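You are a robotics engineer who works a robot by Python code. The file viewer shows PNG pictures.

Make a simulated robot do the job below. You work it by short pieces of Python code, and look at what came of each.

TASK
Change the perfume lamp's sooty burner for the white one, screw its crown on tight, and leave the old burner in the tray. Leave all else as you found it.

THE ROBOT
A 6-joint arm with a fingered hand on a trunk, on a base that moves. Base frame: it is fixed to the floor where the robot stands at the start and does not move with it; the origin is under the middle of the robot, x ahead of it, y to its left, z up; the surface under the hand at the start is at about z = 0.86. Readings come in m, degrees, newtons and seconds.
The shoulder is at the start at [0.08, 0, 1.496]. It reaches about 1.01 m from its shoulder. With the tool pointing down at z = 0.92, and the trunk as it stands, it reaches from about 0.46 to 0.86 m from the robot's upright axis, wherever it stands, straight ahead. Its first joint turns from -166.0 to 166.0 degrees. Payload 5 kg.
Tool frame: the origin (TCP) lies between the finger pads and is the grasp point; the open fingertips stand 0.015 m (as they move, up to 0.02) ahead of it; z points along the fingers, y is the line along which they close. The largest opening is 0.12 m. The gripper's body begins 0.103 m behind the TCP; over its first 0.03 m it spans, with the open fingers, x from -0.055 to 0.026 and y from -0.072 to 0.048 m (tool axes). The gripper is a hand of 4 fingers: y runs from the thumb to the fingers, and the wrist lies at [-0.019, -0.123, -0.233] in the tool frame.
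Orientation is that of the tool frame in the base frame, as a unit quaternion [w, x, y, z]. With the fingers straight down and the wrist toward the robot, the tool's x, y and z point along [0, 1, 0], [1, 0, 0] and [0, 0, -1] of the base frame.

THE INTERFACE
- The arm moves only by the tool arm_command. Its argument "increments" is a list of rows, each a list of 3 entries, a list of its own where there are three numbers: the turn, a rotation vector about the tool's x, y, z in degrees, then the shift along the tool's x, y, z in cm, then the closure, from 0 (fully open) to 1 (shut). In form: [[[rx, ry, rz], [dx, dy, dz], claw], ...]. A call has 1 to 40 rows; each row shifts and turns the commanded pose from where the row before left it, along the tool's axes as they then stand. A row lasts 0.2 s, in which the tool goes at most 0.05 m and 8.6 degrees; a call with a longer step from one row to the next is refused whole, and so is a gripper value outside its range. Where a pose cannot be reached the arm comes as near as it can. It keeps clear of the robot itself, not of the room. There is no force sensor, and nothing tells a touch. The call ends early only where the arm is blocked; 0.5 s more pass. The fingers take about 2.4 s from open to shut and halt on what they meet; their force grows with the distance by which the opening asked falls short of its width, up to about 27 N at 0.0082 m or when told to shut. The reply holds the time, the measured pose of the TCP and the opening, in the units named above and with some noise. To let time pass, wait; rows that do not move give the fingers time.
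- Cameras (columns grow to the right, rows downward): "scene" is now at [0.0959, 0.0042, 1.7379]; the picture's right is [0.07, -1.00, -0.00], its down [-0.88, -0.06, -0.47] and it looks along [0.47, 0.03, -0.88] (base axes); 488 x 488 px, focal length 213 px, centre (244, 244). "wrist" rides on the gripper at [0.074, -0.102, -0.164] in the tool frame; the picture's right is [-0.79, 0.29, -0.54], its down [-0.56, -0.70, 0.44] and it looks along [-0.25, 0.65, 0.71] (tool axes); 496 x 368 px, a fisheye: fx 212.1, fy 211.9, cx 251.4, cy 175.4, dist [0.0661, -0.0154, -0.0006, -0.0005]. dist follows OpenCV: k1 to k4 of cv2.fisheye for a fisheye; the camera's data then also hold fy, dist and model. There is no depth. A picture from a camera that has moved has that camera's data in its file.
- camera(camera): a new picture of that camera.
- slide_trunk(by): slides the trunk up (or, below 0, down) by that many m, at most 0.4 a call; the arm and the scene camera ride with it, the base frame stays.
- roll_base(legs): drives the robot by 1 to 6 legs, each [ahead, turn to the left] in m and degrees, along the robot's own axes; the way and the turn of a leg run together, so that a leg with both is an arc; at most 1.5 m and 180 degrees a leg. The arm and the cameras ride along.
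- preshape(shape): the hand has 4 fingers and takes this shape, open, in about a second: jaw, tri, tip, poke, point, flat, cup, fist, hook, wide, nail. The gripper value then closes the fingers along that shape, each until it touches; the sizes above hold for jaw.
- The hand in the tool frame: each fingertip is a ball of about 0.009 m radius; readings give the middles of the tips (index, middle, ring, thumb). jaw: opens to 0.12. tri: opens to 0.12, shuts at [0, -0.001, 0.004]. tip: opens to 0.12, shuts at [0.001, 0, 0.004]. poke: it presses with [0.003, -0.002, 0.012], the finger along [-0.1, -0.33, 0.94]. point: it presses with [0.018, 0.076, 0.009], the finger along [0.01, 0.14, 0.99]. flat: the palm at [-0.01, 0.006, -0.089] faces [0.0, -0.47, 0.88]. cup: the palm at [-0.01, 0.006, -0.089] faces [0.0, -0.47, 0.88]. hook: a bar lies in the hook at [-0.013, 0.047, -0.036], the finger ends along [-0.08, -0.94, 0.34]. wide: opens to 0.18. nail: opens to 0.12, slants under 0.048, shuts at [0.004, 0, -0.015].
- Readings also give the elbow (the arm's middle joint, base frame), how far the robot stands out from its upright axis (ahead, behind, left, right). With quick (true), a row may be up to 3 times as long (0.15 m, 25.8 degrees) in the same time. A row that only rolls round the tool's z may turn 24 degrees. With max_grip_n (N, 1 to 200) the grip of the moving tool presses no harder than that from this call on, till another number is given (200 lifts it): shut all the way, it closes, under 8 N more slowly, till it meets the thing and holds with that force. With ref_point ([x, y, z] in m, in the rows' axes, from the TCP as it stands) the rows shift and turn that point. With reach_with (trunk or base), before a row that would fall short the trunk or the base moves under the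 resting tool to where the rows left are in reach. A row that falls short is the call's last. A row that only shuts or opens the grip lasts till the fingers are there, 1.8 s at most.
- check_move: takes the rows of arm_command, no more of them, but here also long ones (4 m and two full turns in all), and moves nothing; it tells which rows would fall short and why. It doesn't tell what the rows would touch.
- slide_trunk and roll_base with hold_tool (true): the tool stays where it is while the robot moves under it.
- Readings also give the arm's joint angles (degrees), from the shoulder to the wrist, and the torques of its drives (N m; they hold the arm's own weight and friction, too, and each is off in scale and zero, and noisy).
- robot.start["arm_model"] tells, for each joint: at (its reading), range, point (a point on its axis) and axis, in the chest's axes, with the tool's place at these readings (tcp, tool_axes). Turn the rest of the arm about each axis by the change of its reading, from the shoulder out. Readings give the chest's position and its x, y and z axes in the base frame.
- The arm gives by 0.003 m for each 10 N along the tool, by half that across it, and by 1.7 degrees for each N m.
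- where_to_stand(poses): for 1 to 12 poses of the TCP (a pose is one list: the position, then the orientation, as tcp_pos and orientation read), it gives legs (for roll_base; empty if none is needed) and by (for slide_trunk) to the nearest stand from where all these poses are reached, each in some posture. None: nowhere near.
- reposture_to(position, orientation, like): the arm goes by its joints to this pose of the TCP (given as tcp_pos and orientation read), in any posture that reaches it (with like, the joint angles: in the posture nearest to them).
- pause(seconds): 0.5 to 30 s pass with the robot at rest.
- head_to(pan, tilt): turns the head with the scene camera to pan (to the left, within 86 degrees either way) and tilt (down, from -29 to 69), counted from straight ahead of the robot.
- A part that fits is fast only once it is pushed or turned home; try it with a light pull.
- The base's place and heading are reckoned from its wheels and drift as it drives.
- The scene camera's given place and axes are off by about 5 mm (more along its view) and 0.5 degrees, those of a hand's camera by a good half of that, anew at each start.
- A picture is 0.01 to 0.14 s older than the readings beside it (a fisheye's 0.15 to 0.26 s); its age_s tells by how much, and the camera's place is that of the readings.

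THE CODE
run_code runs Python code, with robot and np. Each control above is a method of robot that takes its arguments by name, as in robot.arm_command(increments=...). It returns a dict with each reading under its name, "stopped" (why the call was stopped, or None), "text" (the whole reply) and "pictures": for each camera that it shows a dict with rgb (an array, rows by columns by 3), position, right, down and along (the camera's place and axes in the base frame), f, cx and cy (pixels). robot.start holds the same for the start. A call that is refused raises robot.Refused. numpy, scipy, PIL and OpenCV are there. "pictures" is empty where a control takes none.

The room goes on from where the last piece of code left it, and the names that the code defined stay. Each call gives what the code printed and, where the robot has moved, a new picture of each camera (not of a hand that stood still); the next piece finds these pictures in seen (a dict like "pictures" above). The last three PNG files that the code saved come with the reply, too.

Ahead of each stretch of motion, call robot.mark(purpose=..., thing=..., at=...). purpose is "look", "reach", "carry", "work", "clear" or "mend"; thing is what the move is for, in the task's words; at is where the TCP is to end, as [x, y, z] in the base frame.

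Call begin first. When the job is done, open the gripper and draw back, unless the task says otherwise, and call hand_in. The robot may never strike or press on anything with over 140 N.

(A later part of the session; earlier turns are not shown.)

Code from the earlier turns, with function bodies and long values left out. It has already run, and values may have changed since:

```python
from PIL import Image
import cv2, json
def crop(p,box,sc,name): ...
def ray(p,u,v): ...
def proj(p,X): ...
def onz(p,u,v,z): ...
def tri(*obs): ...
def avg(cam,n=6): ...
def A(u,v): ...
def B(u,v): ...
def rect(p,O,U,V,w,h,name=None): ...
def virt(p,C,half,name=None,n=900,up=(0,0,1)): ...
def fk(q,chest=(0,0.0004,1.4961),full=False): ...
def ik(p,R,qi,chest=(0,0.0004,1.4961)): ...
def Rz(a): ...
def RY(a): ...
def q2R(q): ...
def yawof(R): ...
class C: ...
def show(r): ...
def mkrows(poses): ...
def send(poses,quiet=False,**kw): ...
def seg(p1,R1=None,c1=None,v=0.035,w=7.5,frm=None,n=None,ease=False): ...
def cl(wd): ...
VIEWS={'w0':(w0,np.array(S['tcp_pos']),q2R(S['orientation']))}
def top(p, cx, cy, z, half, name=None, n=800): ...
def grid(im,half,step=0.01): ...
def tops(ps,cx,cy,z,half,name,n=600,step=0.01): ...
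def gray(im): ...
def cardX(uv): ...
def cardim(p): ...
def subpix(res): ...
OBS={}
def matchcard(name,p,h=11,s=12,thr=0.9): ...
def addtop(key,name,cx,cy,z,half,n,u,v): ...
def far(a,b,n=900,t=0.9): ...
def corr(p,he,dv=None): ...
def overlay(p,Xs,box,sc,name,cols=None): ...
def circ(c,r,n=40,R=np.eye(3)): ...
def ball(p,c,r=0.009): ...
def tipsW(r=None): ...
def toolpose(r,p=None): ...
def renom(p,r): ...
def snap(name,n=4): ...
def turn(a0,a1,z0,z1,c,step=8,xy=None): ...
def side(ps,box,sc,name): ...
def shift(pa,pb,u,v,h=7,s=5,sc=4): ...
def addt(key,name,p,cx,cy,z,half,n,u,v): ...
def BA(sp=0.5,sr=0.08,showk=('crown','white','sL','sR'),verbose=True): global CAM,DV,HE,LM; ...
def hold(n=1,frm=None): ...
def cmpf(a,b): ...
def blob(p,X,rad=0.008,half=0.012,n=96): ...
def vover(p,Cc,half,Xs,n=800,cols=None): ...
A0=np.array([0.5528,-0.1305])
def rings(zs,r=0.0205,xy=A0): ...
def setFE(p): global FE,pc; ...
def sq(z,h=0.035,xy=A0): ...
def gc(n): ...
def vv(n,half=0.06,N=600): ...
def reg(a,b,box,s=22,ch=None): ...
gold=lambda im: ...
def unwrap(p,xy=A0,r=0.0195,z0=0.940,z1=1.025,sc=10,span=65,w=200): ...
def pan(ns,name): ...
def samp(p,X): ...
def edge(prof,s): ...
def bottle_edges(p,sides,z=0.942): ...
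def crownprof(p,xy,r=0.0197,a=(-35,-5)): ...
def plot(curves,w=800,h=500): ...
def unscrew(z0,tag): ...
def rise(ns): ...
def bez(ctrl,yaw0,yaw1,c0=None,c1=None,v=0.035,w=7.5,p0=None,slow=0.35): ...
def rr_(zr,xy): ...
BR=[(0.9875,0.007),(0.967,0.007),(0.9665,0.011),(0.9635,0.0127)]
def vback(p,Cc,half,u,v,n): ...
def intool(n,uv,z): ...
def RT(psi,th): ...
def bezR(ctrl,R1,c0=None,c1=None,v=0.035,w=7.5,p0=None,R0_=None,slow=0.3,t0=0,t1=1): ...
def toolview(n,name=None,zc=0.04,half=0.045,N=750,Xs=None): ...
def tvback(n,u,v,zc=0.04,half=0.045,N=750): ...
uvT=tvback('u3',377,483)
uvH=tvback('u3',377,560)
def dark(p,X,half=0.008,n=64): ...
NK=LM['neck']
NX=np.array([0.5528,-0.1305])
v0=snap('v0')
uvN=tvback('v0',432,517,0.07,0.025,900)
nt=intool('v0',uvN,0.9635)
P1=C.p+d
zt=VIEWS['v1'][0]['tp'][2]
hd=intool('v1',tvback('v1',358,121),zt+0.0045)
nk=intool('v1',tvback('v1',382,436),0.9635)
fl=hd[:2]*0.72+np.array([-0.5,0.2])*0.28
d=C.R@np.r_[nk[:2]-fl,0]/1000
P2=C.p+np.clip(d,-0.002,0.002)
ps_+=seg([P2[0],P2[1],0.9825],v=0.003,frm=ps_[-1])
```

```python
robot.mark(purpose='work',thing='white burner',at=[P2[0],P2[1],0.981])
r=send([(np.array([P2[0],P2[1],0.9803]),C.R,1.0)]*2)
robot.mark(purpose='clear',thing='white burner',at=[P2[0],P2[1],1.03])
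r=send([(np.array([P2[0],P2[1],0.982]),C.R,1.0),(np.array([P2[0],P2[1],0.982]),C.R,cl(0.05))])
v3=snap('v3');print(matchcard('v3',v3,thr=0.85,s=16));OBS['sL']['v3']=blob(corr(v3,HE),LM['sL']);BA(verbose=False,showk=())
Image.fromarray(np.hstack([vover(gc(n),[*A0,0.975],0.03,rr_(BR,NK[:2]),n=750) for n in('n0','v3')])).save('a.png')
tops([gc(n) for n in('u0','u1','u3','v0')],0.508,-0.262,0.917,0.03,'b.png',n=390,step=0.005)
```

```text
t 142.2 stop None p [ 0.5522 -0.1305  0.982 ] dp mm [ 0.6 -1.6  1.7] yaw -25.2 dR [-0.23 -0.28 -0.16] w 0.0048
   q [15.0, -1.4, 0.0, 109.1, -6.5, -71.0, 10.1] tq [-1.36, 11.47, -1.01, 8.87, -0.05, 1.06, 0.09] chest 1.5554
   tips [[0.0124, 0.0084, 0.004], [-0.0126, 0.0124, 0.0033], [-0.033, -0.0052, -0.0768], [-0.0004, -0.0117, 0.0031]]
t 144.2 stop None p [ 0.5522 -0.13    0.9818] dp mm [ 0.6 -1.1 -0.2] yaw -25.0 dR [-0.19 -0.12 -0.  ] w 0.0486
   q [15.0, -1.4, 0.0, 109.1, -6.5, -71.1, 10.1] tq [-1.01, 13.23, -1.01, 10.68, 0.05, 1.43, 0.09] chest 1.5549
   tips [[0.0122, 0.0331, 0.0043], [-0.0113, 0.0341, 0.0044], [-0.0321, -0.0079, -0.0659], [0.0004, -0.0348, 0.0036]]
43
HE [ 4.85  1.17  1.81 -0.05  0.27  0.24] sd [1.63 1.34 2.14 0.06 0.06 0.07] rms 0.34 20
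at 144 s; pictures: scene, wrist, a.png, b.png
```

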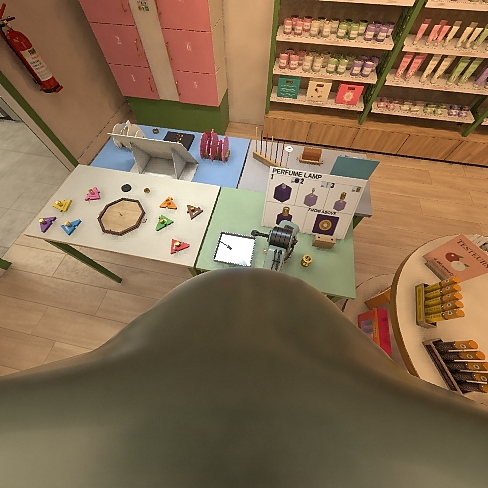

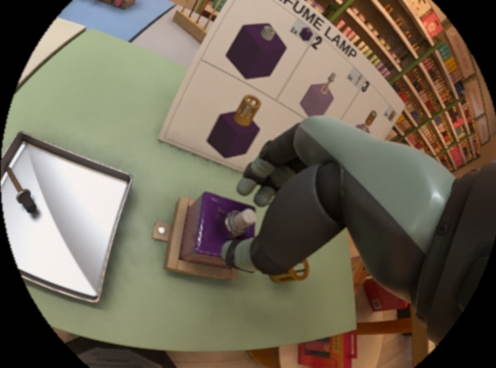

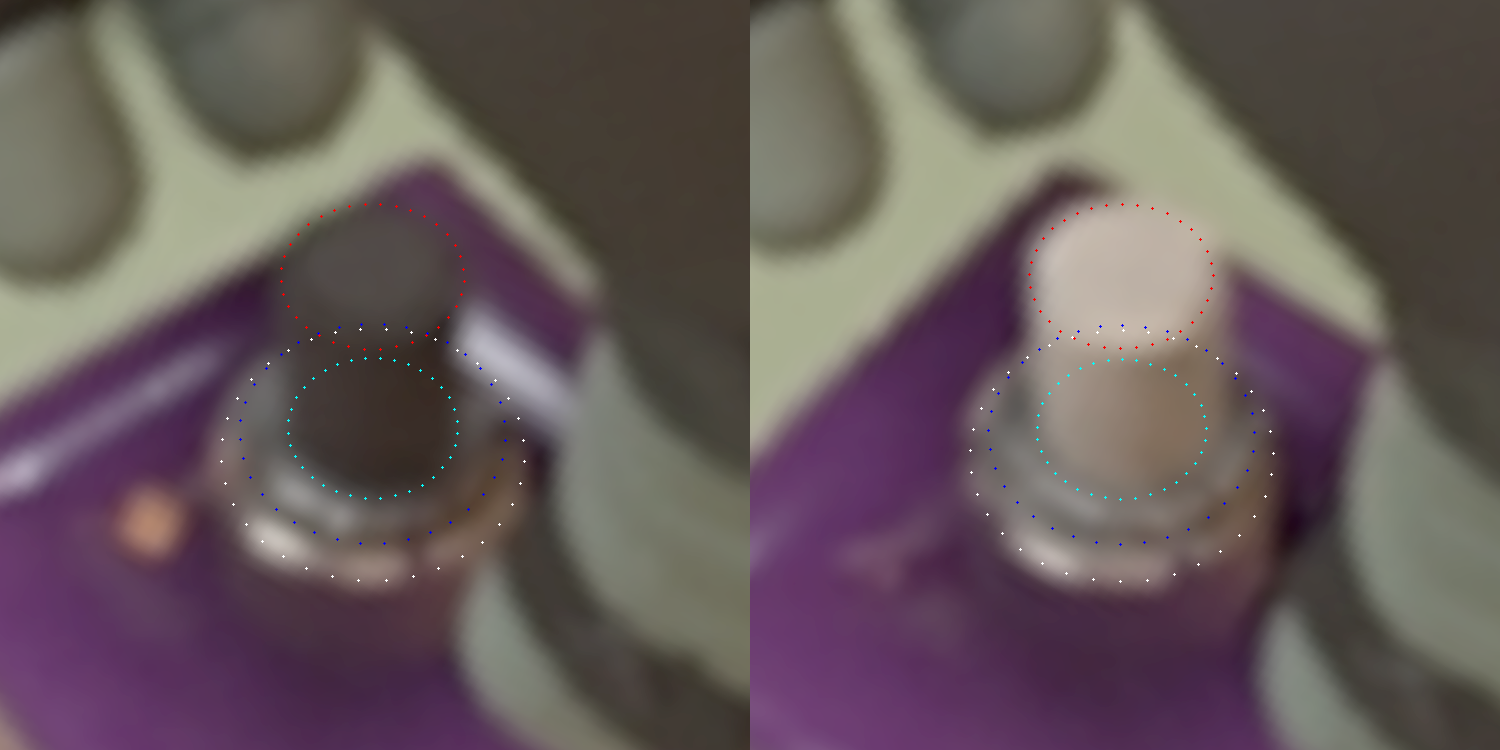

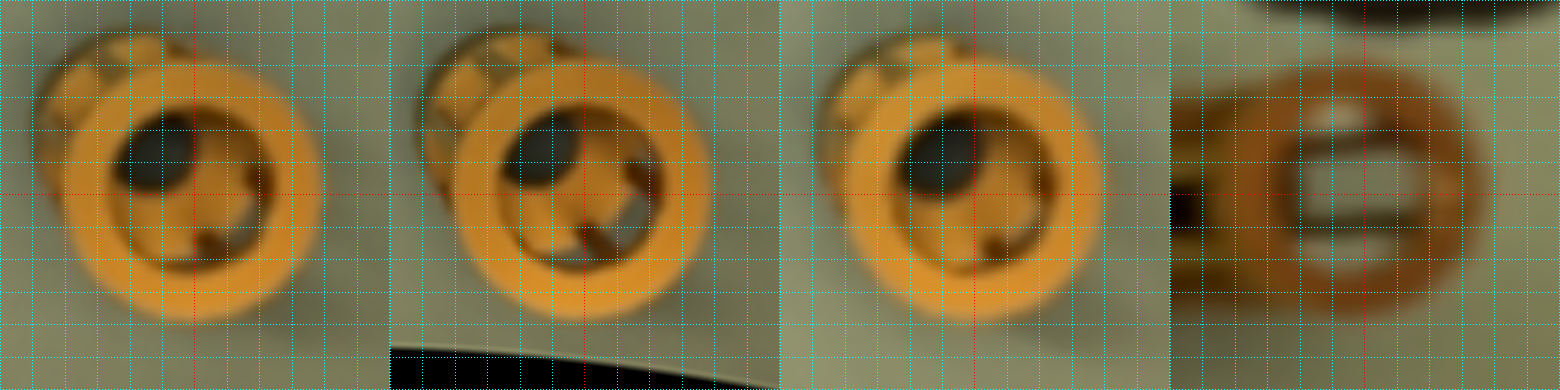

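```python
CR=np.array([0.5088,-0.2617]);yw=20
robot.mark(purpose='reach',thing='crown',at=[*CR,0.878])
ps_=seg([C.p[0],C.p[1],1.008],v=0.013)
ps_+=bez([[C.p[0],C.p[1]-0.005,1.06],[CR[0],CR[1]-0.003,1.06],[*CR,0.99],[*CR,0.94]],-25,yw,c0=C.c,c1=cl(0.062),p0=ps_[-1][0],v=0.032,slow=0.25)
ps_+=seg([*CR,0.8785],v=0.016,frm=ps_[-1])
print(np.array([p for p,_,_ in ps_]).round(3))
tx=robot.check_move(increments=mkrows(ps_))['text'];print(tx)
if tx.startswith('every row'):
    r=send(ps_+hold(2,ps_[-1]))
    x0=snap('x0');print(matchcard('x0',x0,thr=0.85,s=16));OBS['sR']['x0']=blob(corr(x0,HE),LM['sR']);BA(verbose=False,showk=());print(DV['x0'].round(2))
    Image.fromarray(np.hstack([vover(gc('x0'),[*CR,0.885],0.045,rings([0.862,0.88,0.917],0.0197,CR),n=750),vover(gc('x0'),[*A0,0.97],0.035,rr_(BR,NK[:2]),n=750)])).save('a.png')
```

```text
[[ 0.552 -0.129  0.995]
 [ 0.552 -0.129  1.008]
 [ 0.55  -0.137  1.025]
 [ 0.544 -0.154  1.036]
 [ 0.537 -0.178  1.041]
 [ 0.528 -0.206  1.038]
 [ 0.519 -0.232  1.026]
 [ 0.513 -0.25   1.004]
 [ 0.51  -0.259  0.98 ]
 [ 0.509 -0.261  0.959]
 [ 0.509 -0.262  0.94 ]
 [ 0.509 -0.262  0.925]
 [ 0.509 -0.262  0.909]
 [ 0.509 -0.262  0.894]
 [ 0.509 -0.262  0.878]]
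every row is in reach
fingertips at the last pose, as now bent (base frame): [[0.537, -0.239, 0.873], [0.545, -0.261, 0.873], [0.512, -0.295, 0.944], [0.476, -0.274, 0.874]]
t 147.7 stop None p [ 0.5096 -0.2634  0.8779] dp mm [ 0.8 -1.7 -0.6] yaw 19.8 dR [ 0.09 -0.07 -0.21] w 0.0613
   q [45.2, 11.2, 0.0, 76.4, 34.7, -73.4, -70.9] tq [-0.95, 17.26, -0.67, 10.21, 1.32, 0.51, 0.07] chest 1.5549
   tips [[0.0113, 0.04, 0.0052], [-0.0113, 0.0404, 0.0048], [-0.0321, -0.0079, -0.0659], [-0.0005, -0.0413, 0.004]]
43
HE [ 4.78  1.21  1.75 -0.04  0.28  0.23] sd [1.63 1.33 2.14 0.06 0.05 0.06] rms 0.34 20
[ 0.18  0.44  0.49  0.03 -0.07  0.03]
at 148 s; pictures: scene, wrist, a.png
```

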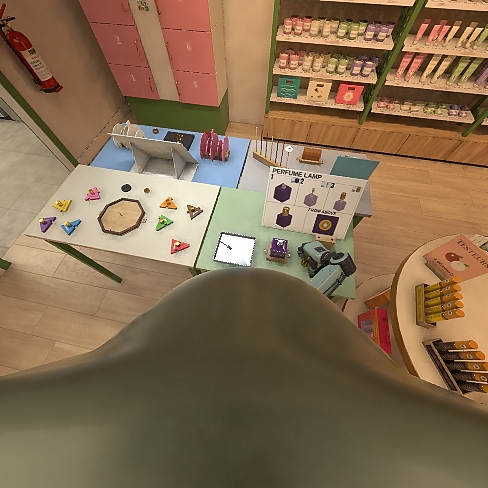

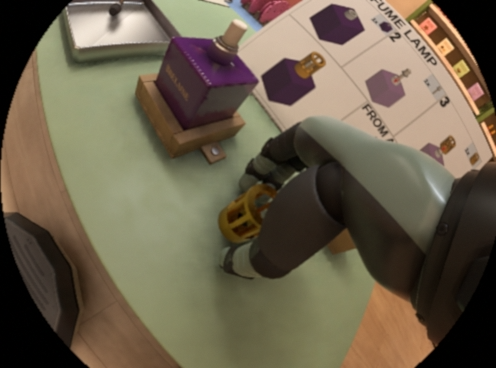

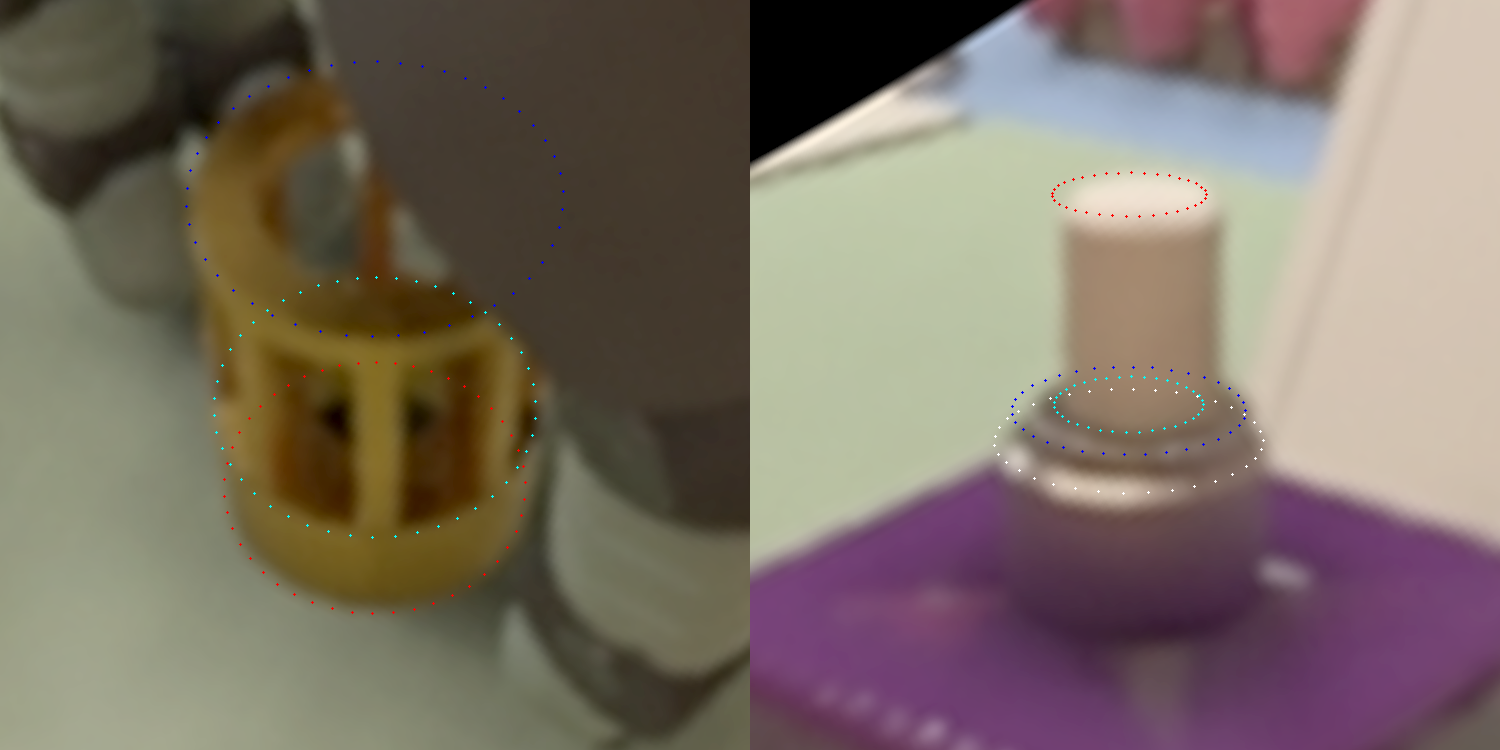

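```python
G=C.p+[-0.0005,0.001,0]
r=send([(G,C.R,C.c),(G,C.R,1.0)],max_grip_n=200)
x1=snap('x1')
robot.mark(purpose='carry',thing='crown',at=[0.5532,-0.1307,0.972])
L=np.array([0.5534,-0.1305])
ps_=seg(G+[0,0,0.012],v=0.006)
ps_+=bez([[G[0],G[1],1.02],[0.53,-0.2,1.06],[*L,1.04],[*L,1.014]],20,76,c0=1.0,p0=ps_[-1][0],v=0.032,slow=0.4)
print(np.array([p for p,_,_ in ps_]).round(3))
tx=robot.check_move(increments=mkrows(ps_))['text'];print(tx)
if tx.startswith('every row'):
    r=send(ps_+hold(3,ps_[-1]))
    x2=snap('x2');print(matchcard('x2',x2,thr=0.85,s=16));OBS['sR']['x2']=blob(corr(x2,HE),LM['sR']);BA(verbose=False,showk=());print(DV['x2'].round(2))
    def tv2(n,N=750):
        p=corr(VIEWS[n][0],HE);tp,tR=p['tp'],p['tR'];return vover(p,tp+tR@[0,0,0.01],0.05,[circ(tp+tR@[0,0,z],0.0197,48,tR) for z in(0.016,-0.002,-0.039)],n=N)
    Image.fromarray(np.hstack([tv2('m0'),tv2('x2')])).save('a.png')
    Image.fromarray(vover(gc('x2'),[*A0,0.98],0.035,rr_(BR,NK[:2]),n=800)).save('b.png')
```

```text
t 149.8 stop None p [ 0.5073 -0.2614  0.8777] dp mm [-1.  -0.7 -0.8] yaw 19.8 dR [ 0.09 -0.07 -0.21] w 0.0304
   q [45.2, 10.9, 0.0, 76.8, 34.7, -73.4, -70.8] tq [-1.35, 18.0, -1.09, 10.12, 1.31, 0.36, 0.14] chest 1.5549
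   tips [[0.0113, 0.0241, 0.0056], [-0.0112, 0.0235, 0.0047], [-0.0324, -0.0083, -0.0728], [0.0011, -0.0271, 0.0023]]
[[ 0.508 -0.261  0.884]
 [ 0.508 -0.261  0.89 ]
 [ 0.508 -0.26   0.904]
 [ 0.509 -0.259  0.921]
 [ 0.51  -0.256  0.942]
 [ 0.512 -0.25   0.967]
 [ 0.516 -0.238  0.994]
 [ 0.523 -0.219  1.018]
 [ 0.532 -0.194  1.033]
 [ 0.54  -0.17   1.037]
 [ 0.547 -0.15   1.034]
 [ 0.551 -0.136  1.026]
 [ 0.553 -0.13   1.014]]
every row is in reach
fingertips at the last pose, as now bent (base frame): [[0.548, -0.105, 1.008], [0.569, -0.111, 1.008], [0.583, -0.146, 1.085], [0.546, -0.157, 1.01]]
t 153.2 stop None p [ 0.5533 -0.131   1.0144] dp mm [-0.1 -0.5  0.4] yaw 75.9 dR [-0.1   0.13 -0.14] w 0.0304
   q [28.8, 22.3, 0.0, 83.3, 38.4, -111.3, -92.0] tq [-1.02, 21.37, -1.0, 9.58, 1.36, -0.06, 0.15] chest 1.5549
   tips [[0.0119, 0.023, 0.0043], [-0.0112, 0.0235, 0.0047], [-0.0331, -0.0051, -0.0784], [-0.0004, -0.0268, 0.003]]
9
HE [ 4.79  1.22  1.72 -0.04  0.28  0.23] sd [1.63 1.33 2.14 0.06 0.05 0.06] rms 0.34 20
[ 0.34 -0.18  0.23 -0.03 -0.07  0.01]
at 153 s; pictures: scene, wrist, a.png, b.png
```

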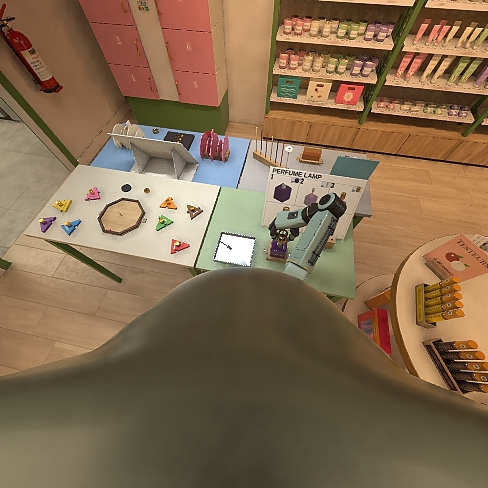

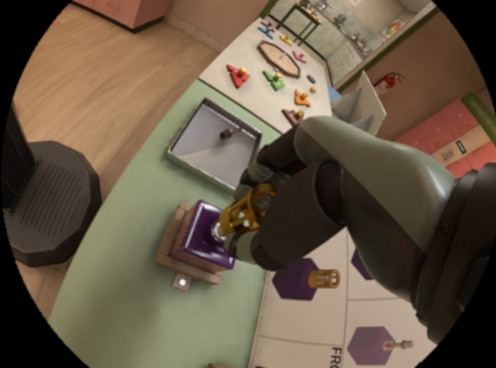

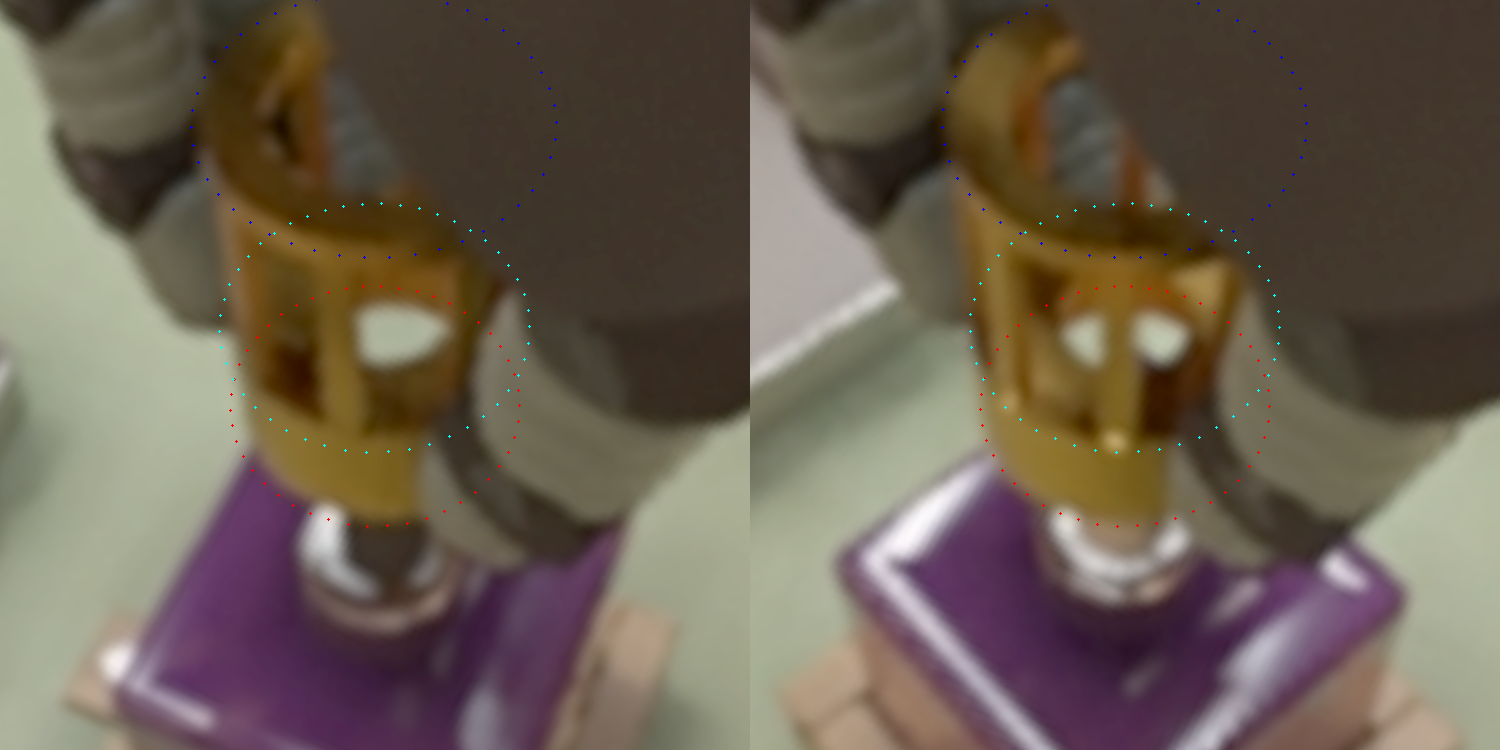

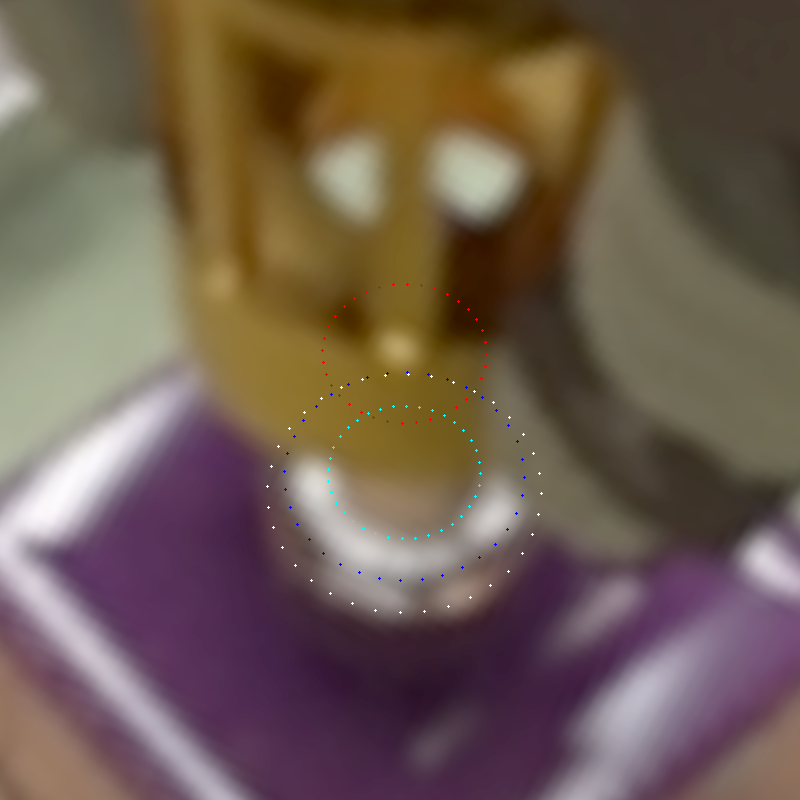

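```python
L=np.array([0.5533,-0.1303])
ps_=seg([*L,0.992],RY(90),v=0.006,w=5);ps_+=seg([*L,0.980],RY(94),v=0.004,frm=ps_[-1]);ps_+=seg([*L,0.9725],v=0.0025,frm=ps_[-1])
tx=robot.check_move(increments=mkrows(ps_))['text'];print(tx)
if tx.startswith('every row'):
    r=send(ps_+hold(2,ps_[-1]))
    y0=snap('y0');print(matchcard('y0',y0,thr=0.85,s=16));OBS['sR']['y0']=blob(corr(y0,HE),LM['sR']);BA(verbose=False,showk=())
    Image.fromarray(np.hstack([vover(gc(n),[*A0,0.96],0.06,rings([1.011,0.974,0.956],0.0197,NK[:2])+[sq(0.94,xy=NK[:2])],n=750) for n in('k9a','y0')])).save('a.png')
```

```text
every row is in reach
fingertips at the last pose, as now bent (base frame): [[0.54, -0.109, 0.968], [0.563, -0.107, 0.967], [0.586, -0.133, 1.05], [0.555, -0.158, 0.969]]
t 155.6 stop None p [ 0.5528 -0.1303  0.9725] dp mm [-0.5  0.   0. ] yaw 94.0 dR [0.11 0.12 0.01] w 0.0307
   q [26.7, 27.0, 0.0, 68.6, 34.1, -112.7, -112.0] tq [-0.95, 23.22, -0.97, 8.9, 1.14, -0.53, 0.05] chest 1.5549
   tips [[0.0119, 0.023, 0.0043], [-0.0116, 0.0231, 0.005], [-0.0331, -0.0051, -0.0784], [-0.0004, -0.0268, 0.003]]
9
HE [ 4.81  1.21  1.72 -0.05  0.28  0.22] sd [1.63 1.33 2.14 0.05 0.05 0.06] rms 0.34 20
at 156 s; pictures: scene, wrist, a.png
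```

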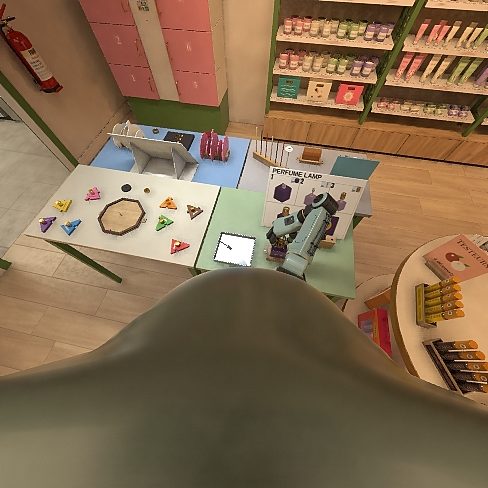

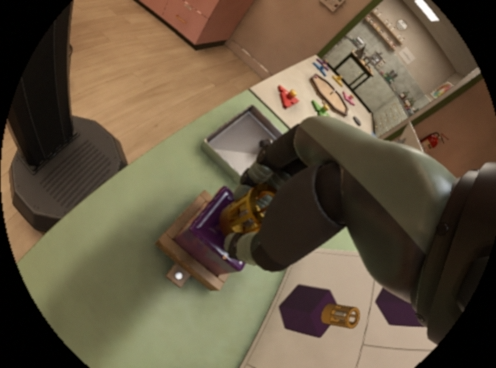

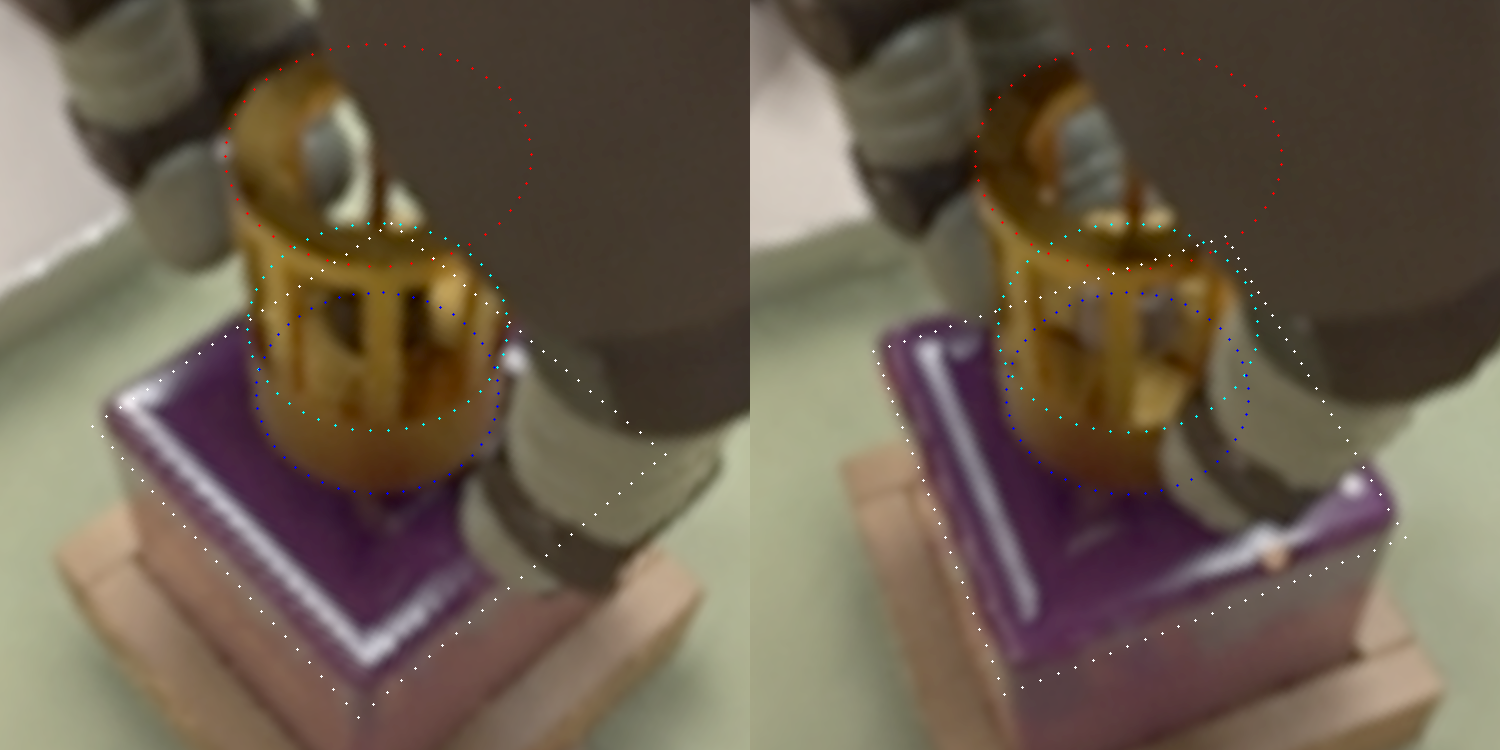

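```python
robot.mark(purpose='work',thing='crown',at=[*L,0.966])
r=send([(np.array([*L,0.9700]),C.R,1.0)]*2)
```

```text
t 156.5 stop None p [ 0.5513 -0.131   0.9718] dp mm [-2.  -0.7  1.8] yaw 94.0 dR [0.11 0.   0.01] w 0.0304
   q [26.7, 27.0, 0.0, 68.4, 34.1, -112.6, -112.2] tq [-1.16, 20.19, -0.86, 8.01, 0.72, -0.21, 0.06] chest 1.5556
   tips [[0.0119, 0.023, 0.0043], [-0.0118, 0.023, 0.0033], [-0.0331, -0.0051, -0.0784], [0.0002, -0.0258, 0.0025]]
at 156 s; pictures: scene, wrist
```

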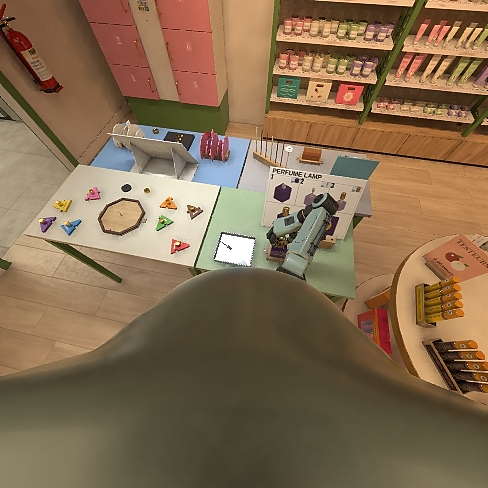

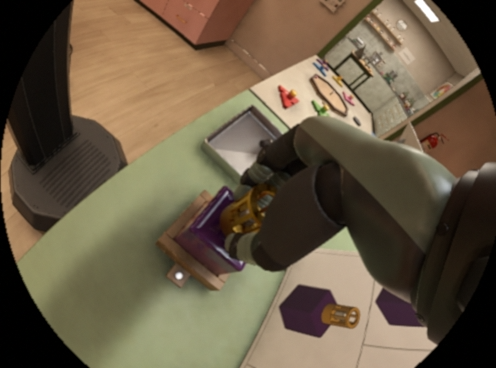

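```python
ps_=turn(94,-116,0.9700,0.9695,1.0,8.4)
r=send(ps_+hold(2,ps_[-1]))
y1=snap('y1');print(matchcard('y1',y1,thr=0.85,s=16));OBS['sL']['y1']=blob(corr(y1,HE),LM['sL']);BA(verbose=False,showk=())
r=send([(np.array([*L,0.9725]),C.R,1.0)]+[(np.array([*L,0.9745]),C.R,1.0)]*2)
y2=snap('y2');matchcard('y2',y2,thr=0.85,s=16);OBS['sL']['y2']=blob(corr(y2,HE),LM['sL']);BA(verbose=False,showk=())
Image.fromarray(np.hstack([vover(gc(n),[*A0,0.96],0.06,rings([1.011,0.974,0.956],0.0197,NK[:2])+[sq(0.94,xy=NK[:2])],n=750) for n in('y1','y2')])).save('a.png')
```

```text
t 162.0 stop None p [ 0.5542 -0.1302  0.9714] dp mm [0.9 0.1 1.9] yaw -116.1 dR [-0.33 -0.4  -0.13] w 0.029
   q [1.1, 18.7, 0.0, 81.3, -36.6, -112.5, 104.4] tq [-0.75, 17.79, -1.08, 7.37, -0.4, -0.25, -0.02] chest 1.5556
   tips [[0.0119, 0.023, 0.0043], [-0.0121, 0.0229, 0.0047], [-0.0331, -0.0051, -0.0784], [0.0002, -0.0258, 0.0025]]
21
HE [ 4.78  1.25  1.65 -0.03  0.29  0.22] sd [1.63 1.33 2.13 0.05 0.05 0.06] rms 0.35 20
t 163.0 stop None p [ 0.5522 -0.1299  0.9717] dp mm [-1.1  0.4 -2.8] yaw -116.1 dR [-0.36 -0.03 -0.13] w 0.029
   q [1.2, 18.7, 0.0, 81.5, -36.6, -112.9, 104.1] tq [-1.11, 23.39, -0.91, 10.58, -1.47, 0.04, 0.27] chest 1.5555
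   tips [[0.0119, 0.023, 0.0043], [-0.0112, 0.0231, 0.0049], [-0.0331, -0.0051, -0.0784], [0.001, -0.0264, 0.003]]
HE [ 4.72  1.29  1.63 -0.02  0.29  0.21] sd [1.62 1.33 2.13 0.05 0.05 0.06] rms 0.36 20
at 163 s; pictures: scene, wrist, a.png
```

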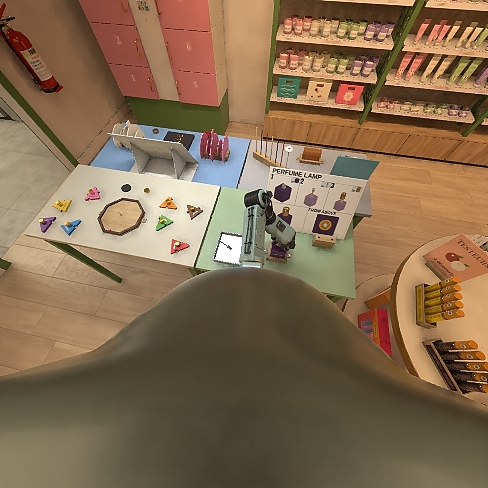

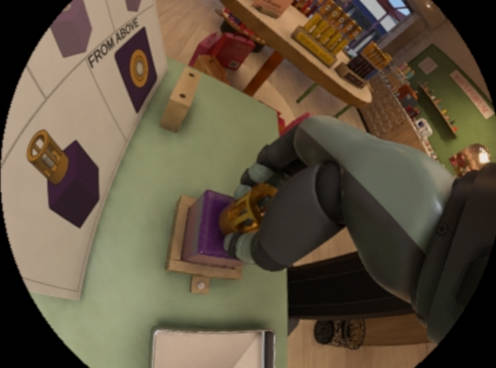

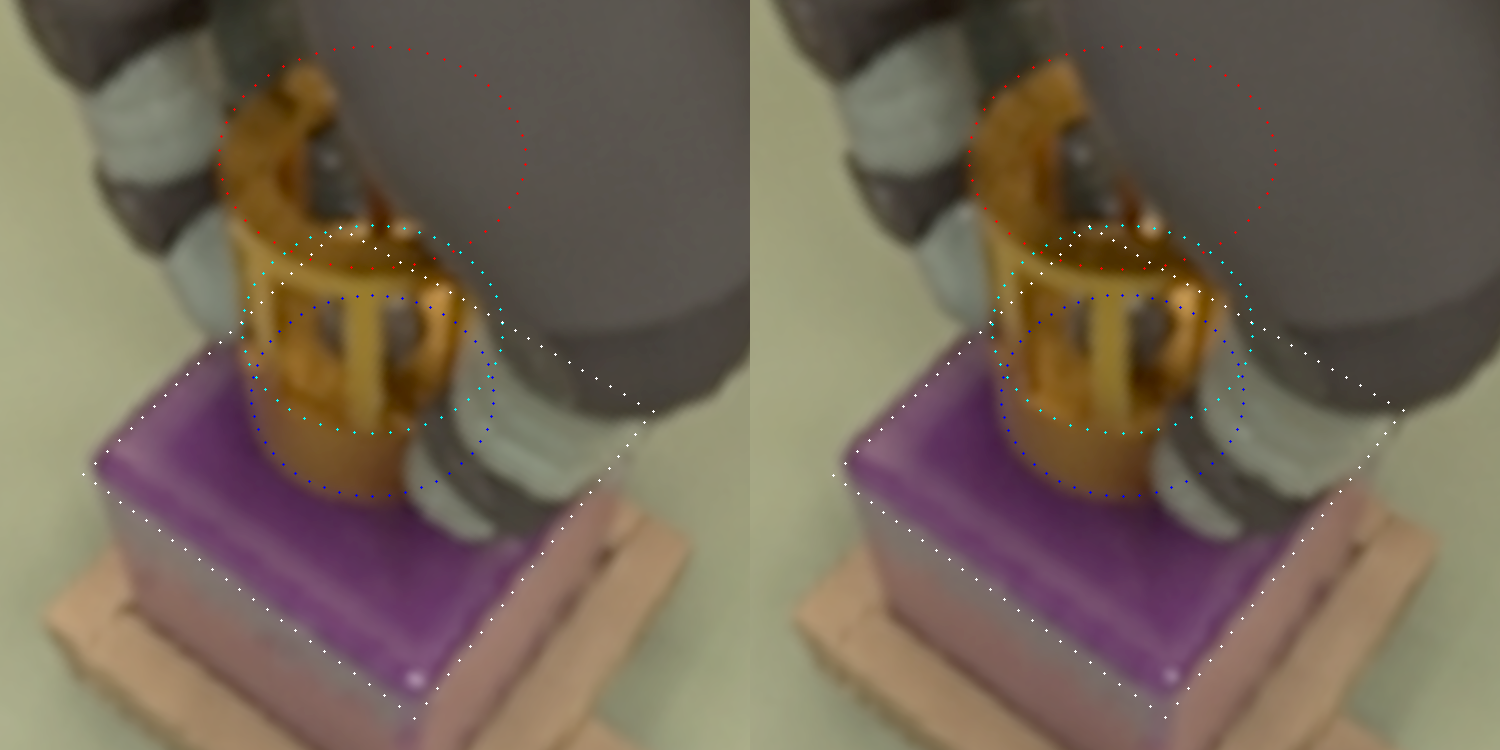

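```python
OP=cl(0.054)
def screw(z0,z1,tag,a1=-116,step=14,pre=None):
    ps_=(pre or [])+[(np.array([*L,z0]),C.R,1.0)]*(0 if abs(C.p[2]-z0)<1e-6 else 1)+[(np.array([*L,z0]),C.R,OP)]
    a0=round(yawof(C.R)); ps_+=turn(a0,94,z0,z0,OP,21)
    r=send(ps_+hold(1,ps_[-1]));snap(tag+'a')
    ps_=[(C.p,C.R,1.0)]+turn(94,86,z0,z1,1.0,8)+turn(86,a1,z1,z1,1.0,step)
    r=send(ps_+hold(2,ps_[-1]));snap(tag+'b')
    n=tag+'b';matchcard(n,VIEWS[n][0],thr=0.85,s=16)
    if a1<-60: OBS['sL'][n]=blob(corr(VIEWS[n][0],HE),LM['sL'])
def unw(n): return unwrap(gc(n),xy=NK[:2],w=260)
screw(0.9708,0.9700,'s2');screw(0.9700,0.9691,'s3')
BA(verbose=False,showk=())
Image.fromarray(np.hstack([unw(n) for n in('y1','s2a','s2b','s3a','s3b')])).save('a.png')
```

```text
t 167.7 stop None p [ 0.552  -0.13    0.9715] dp mm [-1.3  0.3  0.7] yaw 94.0 dR [0.11 0.   0.01] w 0.0547
   q [26.7, 26.9, 0.0, 68.6, 34.1, -112.5, -112.2] tq [-0.75, 23.58, -1.01, 8.59, 1.11, -0.59, 0.1] chest 1.5557
   tips [[0.0114, 0.036, 0.0049], [-0.0106, 0.0365, 0.0049], [-0.0332, -0.0088, -0.0658], [0.0001, -0.0365, 0.003]]
t 173.1 stop None p [ 0.5531 -0.1315  0.9703] dp mm [-0.2 -1.2  0.3] yaw -116.2 dR [ 0.22 -0.05 -0.24] w 0.0299
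   q [1.3, 18.8, 0.0, 81.2, -36.2, -112.7, 104.2] tq [-1.66, 21.8, -1.05, 9.55, -0.98, -0.07, 0.08] chest 1.5551
   tips [[0.0107, 0.0237, 0.004], [-0.0119, 0.0232, 0.0056], [-0.0332, -0.0051, -0.0782], [-0.0008, -0.026, 0.0029]]
t 178.3 stop None p [ 0.5538 -0.1308  0.9683] dp mm [ 0.5 -0.5 -1.7] yaw 94.0 dR [ 0.12 -0.11  0.01] w 0.0543
   q [26.8, 26.8, 0.0, 68.4, 34.1, -112.3, -112.4] tq [-1.39, 22.85, -1.07, 8.77, 1.08, -0.49, 0.04] chest 1.5551
   tips [[0.0123, 0.0365, 0.0045], [-0.0116, 0.0354, 0.0054], [-0.0328, -0.0078, -0.0645], [-0.0004, -0.0383, 0.0031]]
t 183.6 stop None p [ 0.5542 -0.1309  0.9681] dp mm [ 0.9 -0.6 -1. ] yaw -116.1 dR [-0.2   0.16 -0.13] w 0.028
   q [1.2, 19.0, 0.0, 80.6, -36.5, -112.6, 104.4] tq [-2.33, 19.34, -0.84, 9.21, -0.79, -0.93, -0.08] chest 1.5551
   tips [[0.0111, 0.0226, 0.0043], [-0.0107, 0.0234, 0.0053], [-0.0326, -0.0058, -0.0776], [-0.0001, -0.0259, 0.0031]]
HE [ 4.7   1.33  1.66 -0.02  0.28  0.21] sd [1.62 1.33 2.13 0.05 0.05 0.06] rms 0.36 20
at 184 s; pictures: scene, wrist, a.png
```

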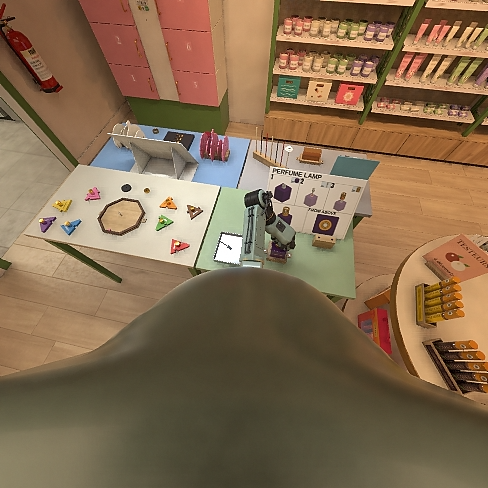

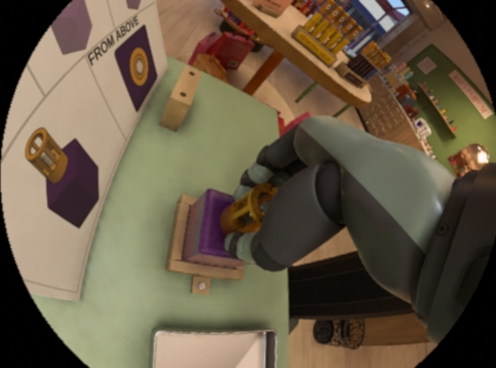

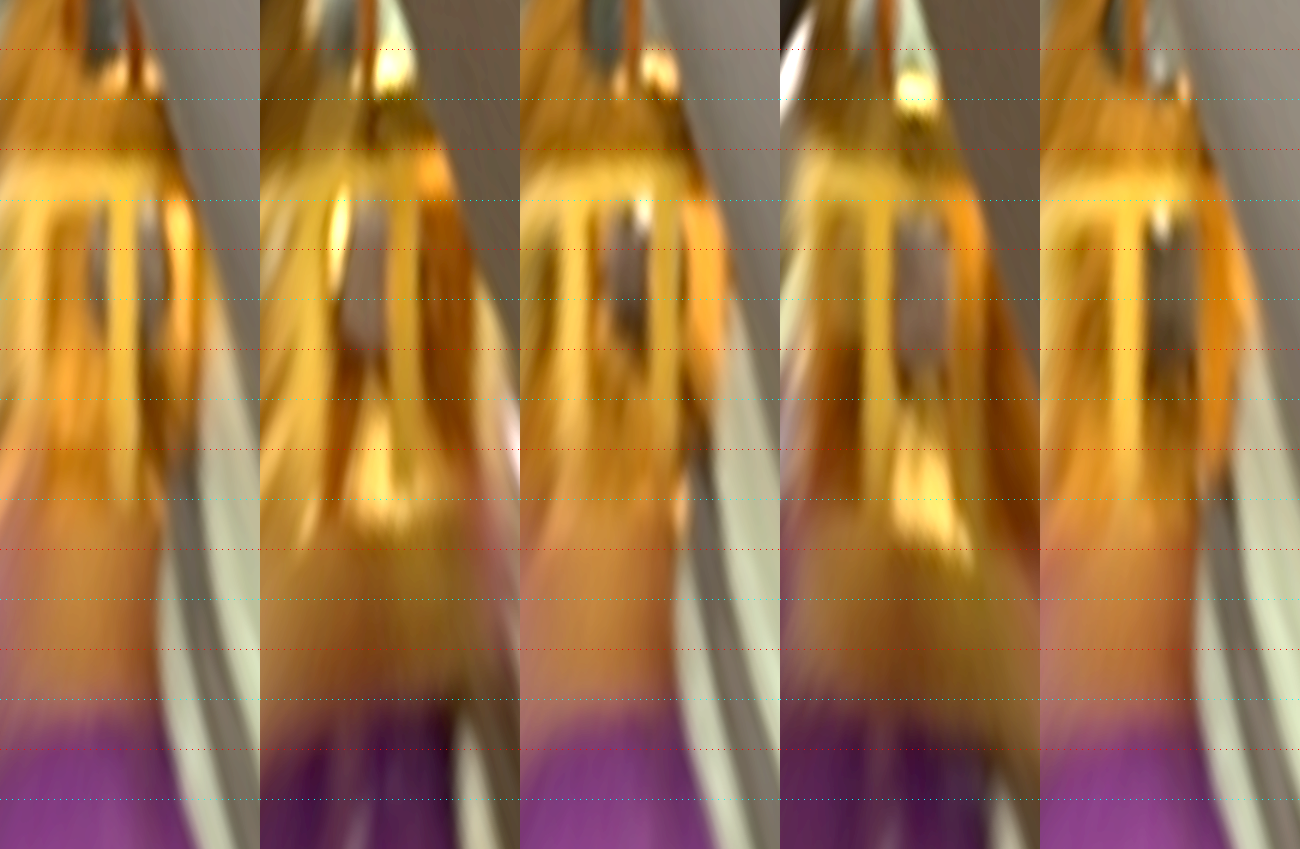

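```python
L=np.array([0.5531,-0.1301])
screw(0.9695,0.9687,'s4');screw(0.9687,0.9679,'s5')
BA(verbose=False,showk=())
Image.fromarray(np.hstack([unw(n) for n in('w3','s3b','s4a','s4b','s5a','s5b')])).save('a.png')
```

```text
t 188.4 stop None p [ 0.553  -0.1297  0.9709] dp mm [-0.1  0.4  1.4] yaw 94.0 dR [ 0.13 -0.34  0.01] w 0.0549
   q [26.7, 26.7, 0.0, 68.7, 34.1, -112.3, -112.3] tq [-0.96, 22.89, -0.9, 9.08, 1.1, -0.53, 0.15] chest 1.5555
   tips [[0.0111, 0.0355, 0.0044], [-0.0111, 0.0359, 0.0038], [-0.0336, -0.0085, -0.0651], [0.0, -0.0367, 0.003]]
t 193.2 stop None p [ 0.5539 -0.1308  0.9684] dp mm [ 0.8 -0.7 -0.3] yaw -116.1 dR [-0.44 -0.37 -0.13] w 0.0295
   q [1.2, 18.6, 0.0, 81.1, -36.4, -112.3, 104.8] tq [0.46, 20.55, -0.82, 9.13, -1.32, 0.14, 0.13] chest 1.555
   tips [[0.0118, 0.0231, 0.0039], [-0.0107, 0.0228, 0.0036], [-0.0326, -0.0051, -0.0769], [-0.0005, -0.0259, 0.0029]]
t 197.8 stop None p [ 0.5538 -0.1312  0.9684] dp mm [ 0.7 -1.1 -0.3] yaw 93.8 dR [ 0.12 -0.23 -0.22] w 0.0552
   q [26.8, 26.8, 0.0, 68.3, 34.2, -112.0, -112.4] tq [-1.62, 22.95, -0.88, 8.8, 1.08, -0.45, 0.11] chest 1.556
   tips [[0.0107, 0.0359, 0.0044], [-0.0111, 0.0362, 0.0059], [-0.0327, -0.0085, -0.0662], [0.0008, -0.0369, 0.0024]]
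t 202.8 stop None p [ 0.5527 -0.1298  0.9686] dp mm [-0.4  0.3  0.7] yaw -115.9 dR [-0.39 -0.15  0.12] w 0.03
   q [1.2, 18.7, 0.0, 80.9, -36.4, -112.3, 104.5] tq [-0.84, 19.82, -1.15, 9.6, -0.91, -0.17, 0.12] chest 1.5558
   tips [[0.0106, 0.0243, 0.0035], [-0.0118, 0.0225, 0.0049], [-0.0345, -0.0052, -0.0778], [0.0006, -0.0258, 0.0032]]
HE [ 4.73  1.3   1.6  -0.01  0.29  0.21] sd [1.62 1.33 2.13 0.05 0.05 0.06] rms 0.36 20
at 203 s; pictures: scene, wrist, a.png
```

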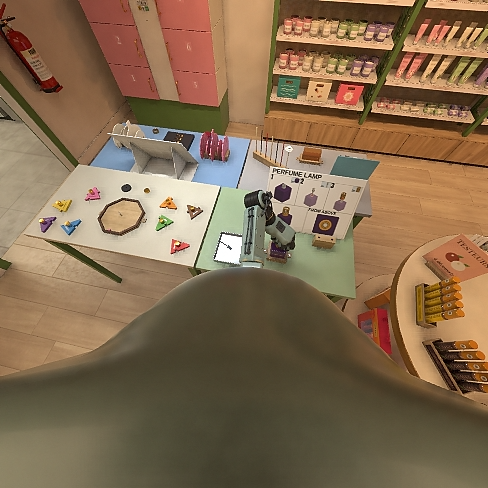

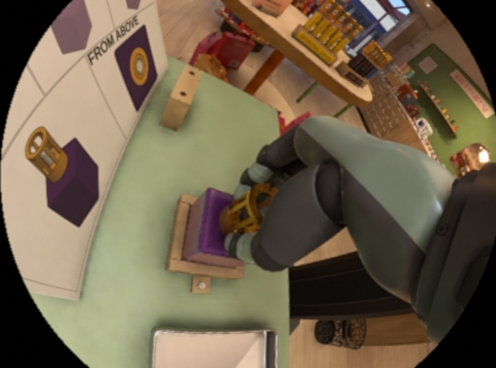

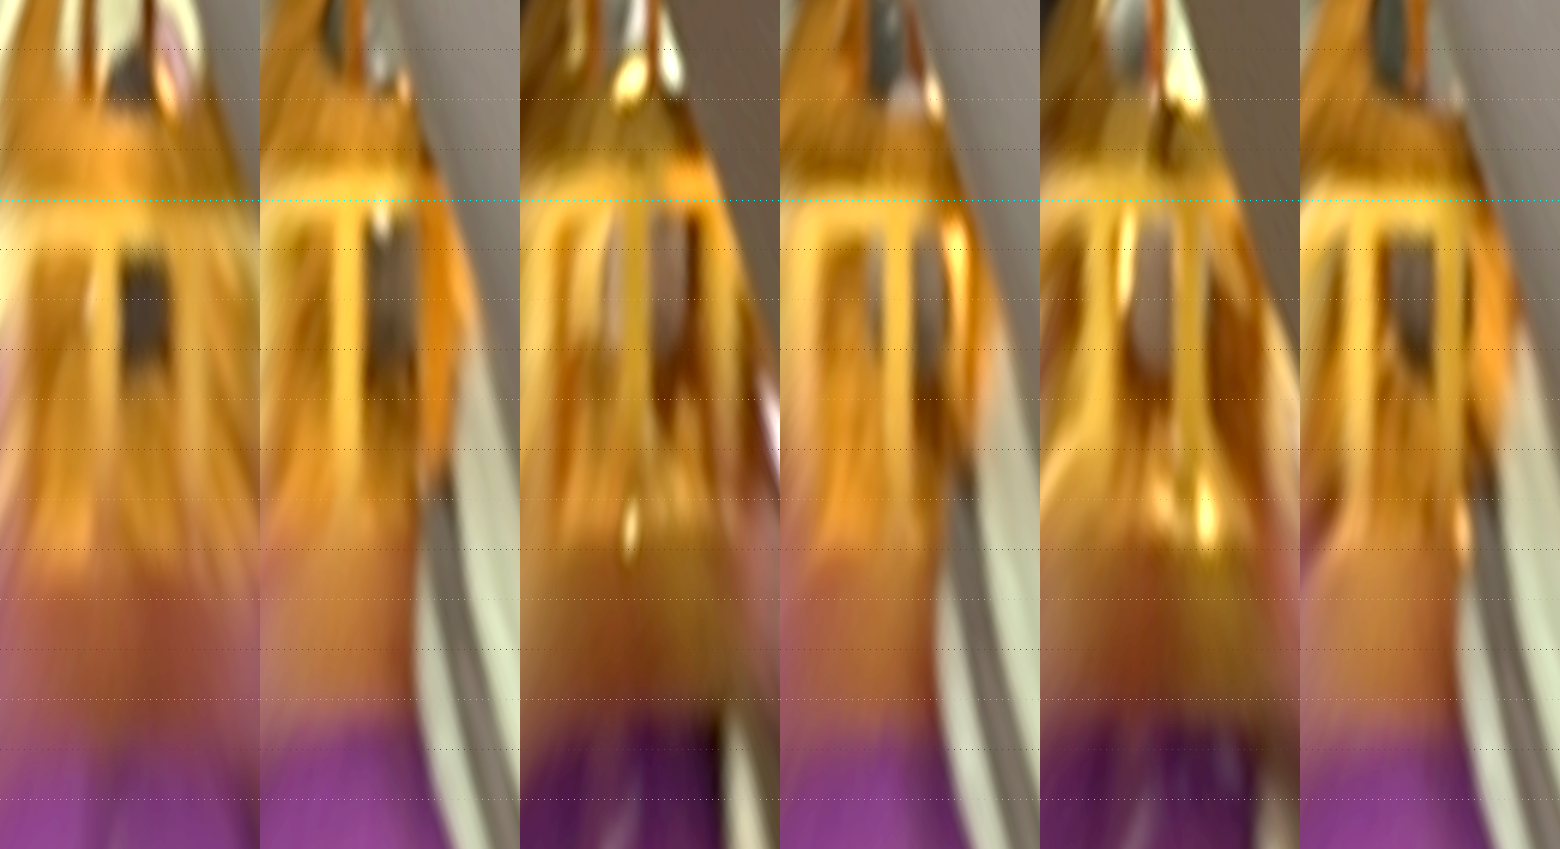

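```python
screw(0.9676,0.9668,'s6')
BA(verbose=False,showk=())
Image.fromarray(np.hstack([unw(n) for n in('w3','s5a','s5b','s6a','s6b')])).save('a.png')
```

```text
t 207.7 stop None p [ 0.5524 -0.1299  0.9681] dp mm [-0.7  0.2  0.5] yaw 94.0 dR [ 0.24 -0.34  0.01] w 0.0548
   q [26.9, 26.7, 0.0, 68.3, 34.3, -111.9, -112.6] tq [-1.25, 23.6, -0.83, 8.63, 1.07, -0.52, 0.17] chest 1.5558
   tips [[0.0116, 0.0351, 0.0047], [-0.011, 0.0362, 0.0052], [-0.0335, -0.008, -0.0657], [0.0002, -0.038, 0.0032]]
t 212.7 stop None p [ 0.5527 -0.13    0.9666] dp mm [-0.4  0.1 -0.2] yaw -116.5 dR [-0.25 -0.06 -0.49] w 0.0274
   q [1.3, 18.8, 0.0, 80.6, -36.3, -112.5, 105.0] tq [-0.92, 17.42, -0.79, 8.57, -1.12, -1.13, 0.01] chest 1.5558
   tips [[0.0124, 0.0211, 0.0054], [-0.0124, 0.0229, 0.0049], [-0.0331, -0.0055, -0.0774], [-0.0003, -0.0261, 0.0029]]
HE [ 4.7   1.3   1.57 -0.01  0.29  0.2 ] sd [1.62 1.33 2.13 0.05 0.05 0.06] rms 0.36 20
at 213 s; pictures: scene, wrist, a.png
```

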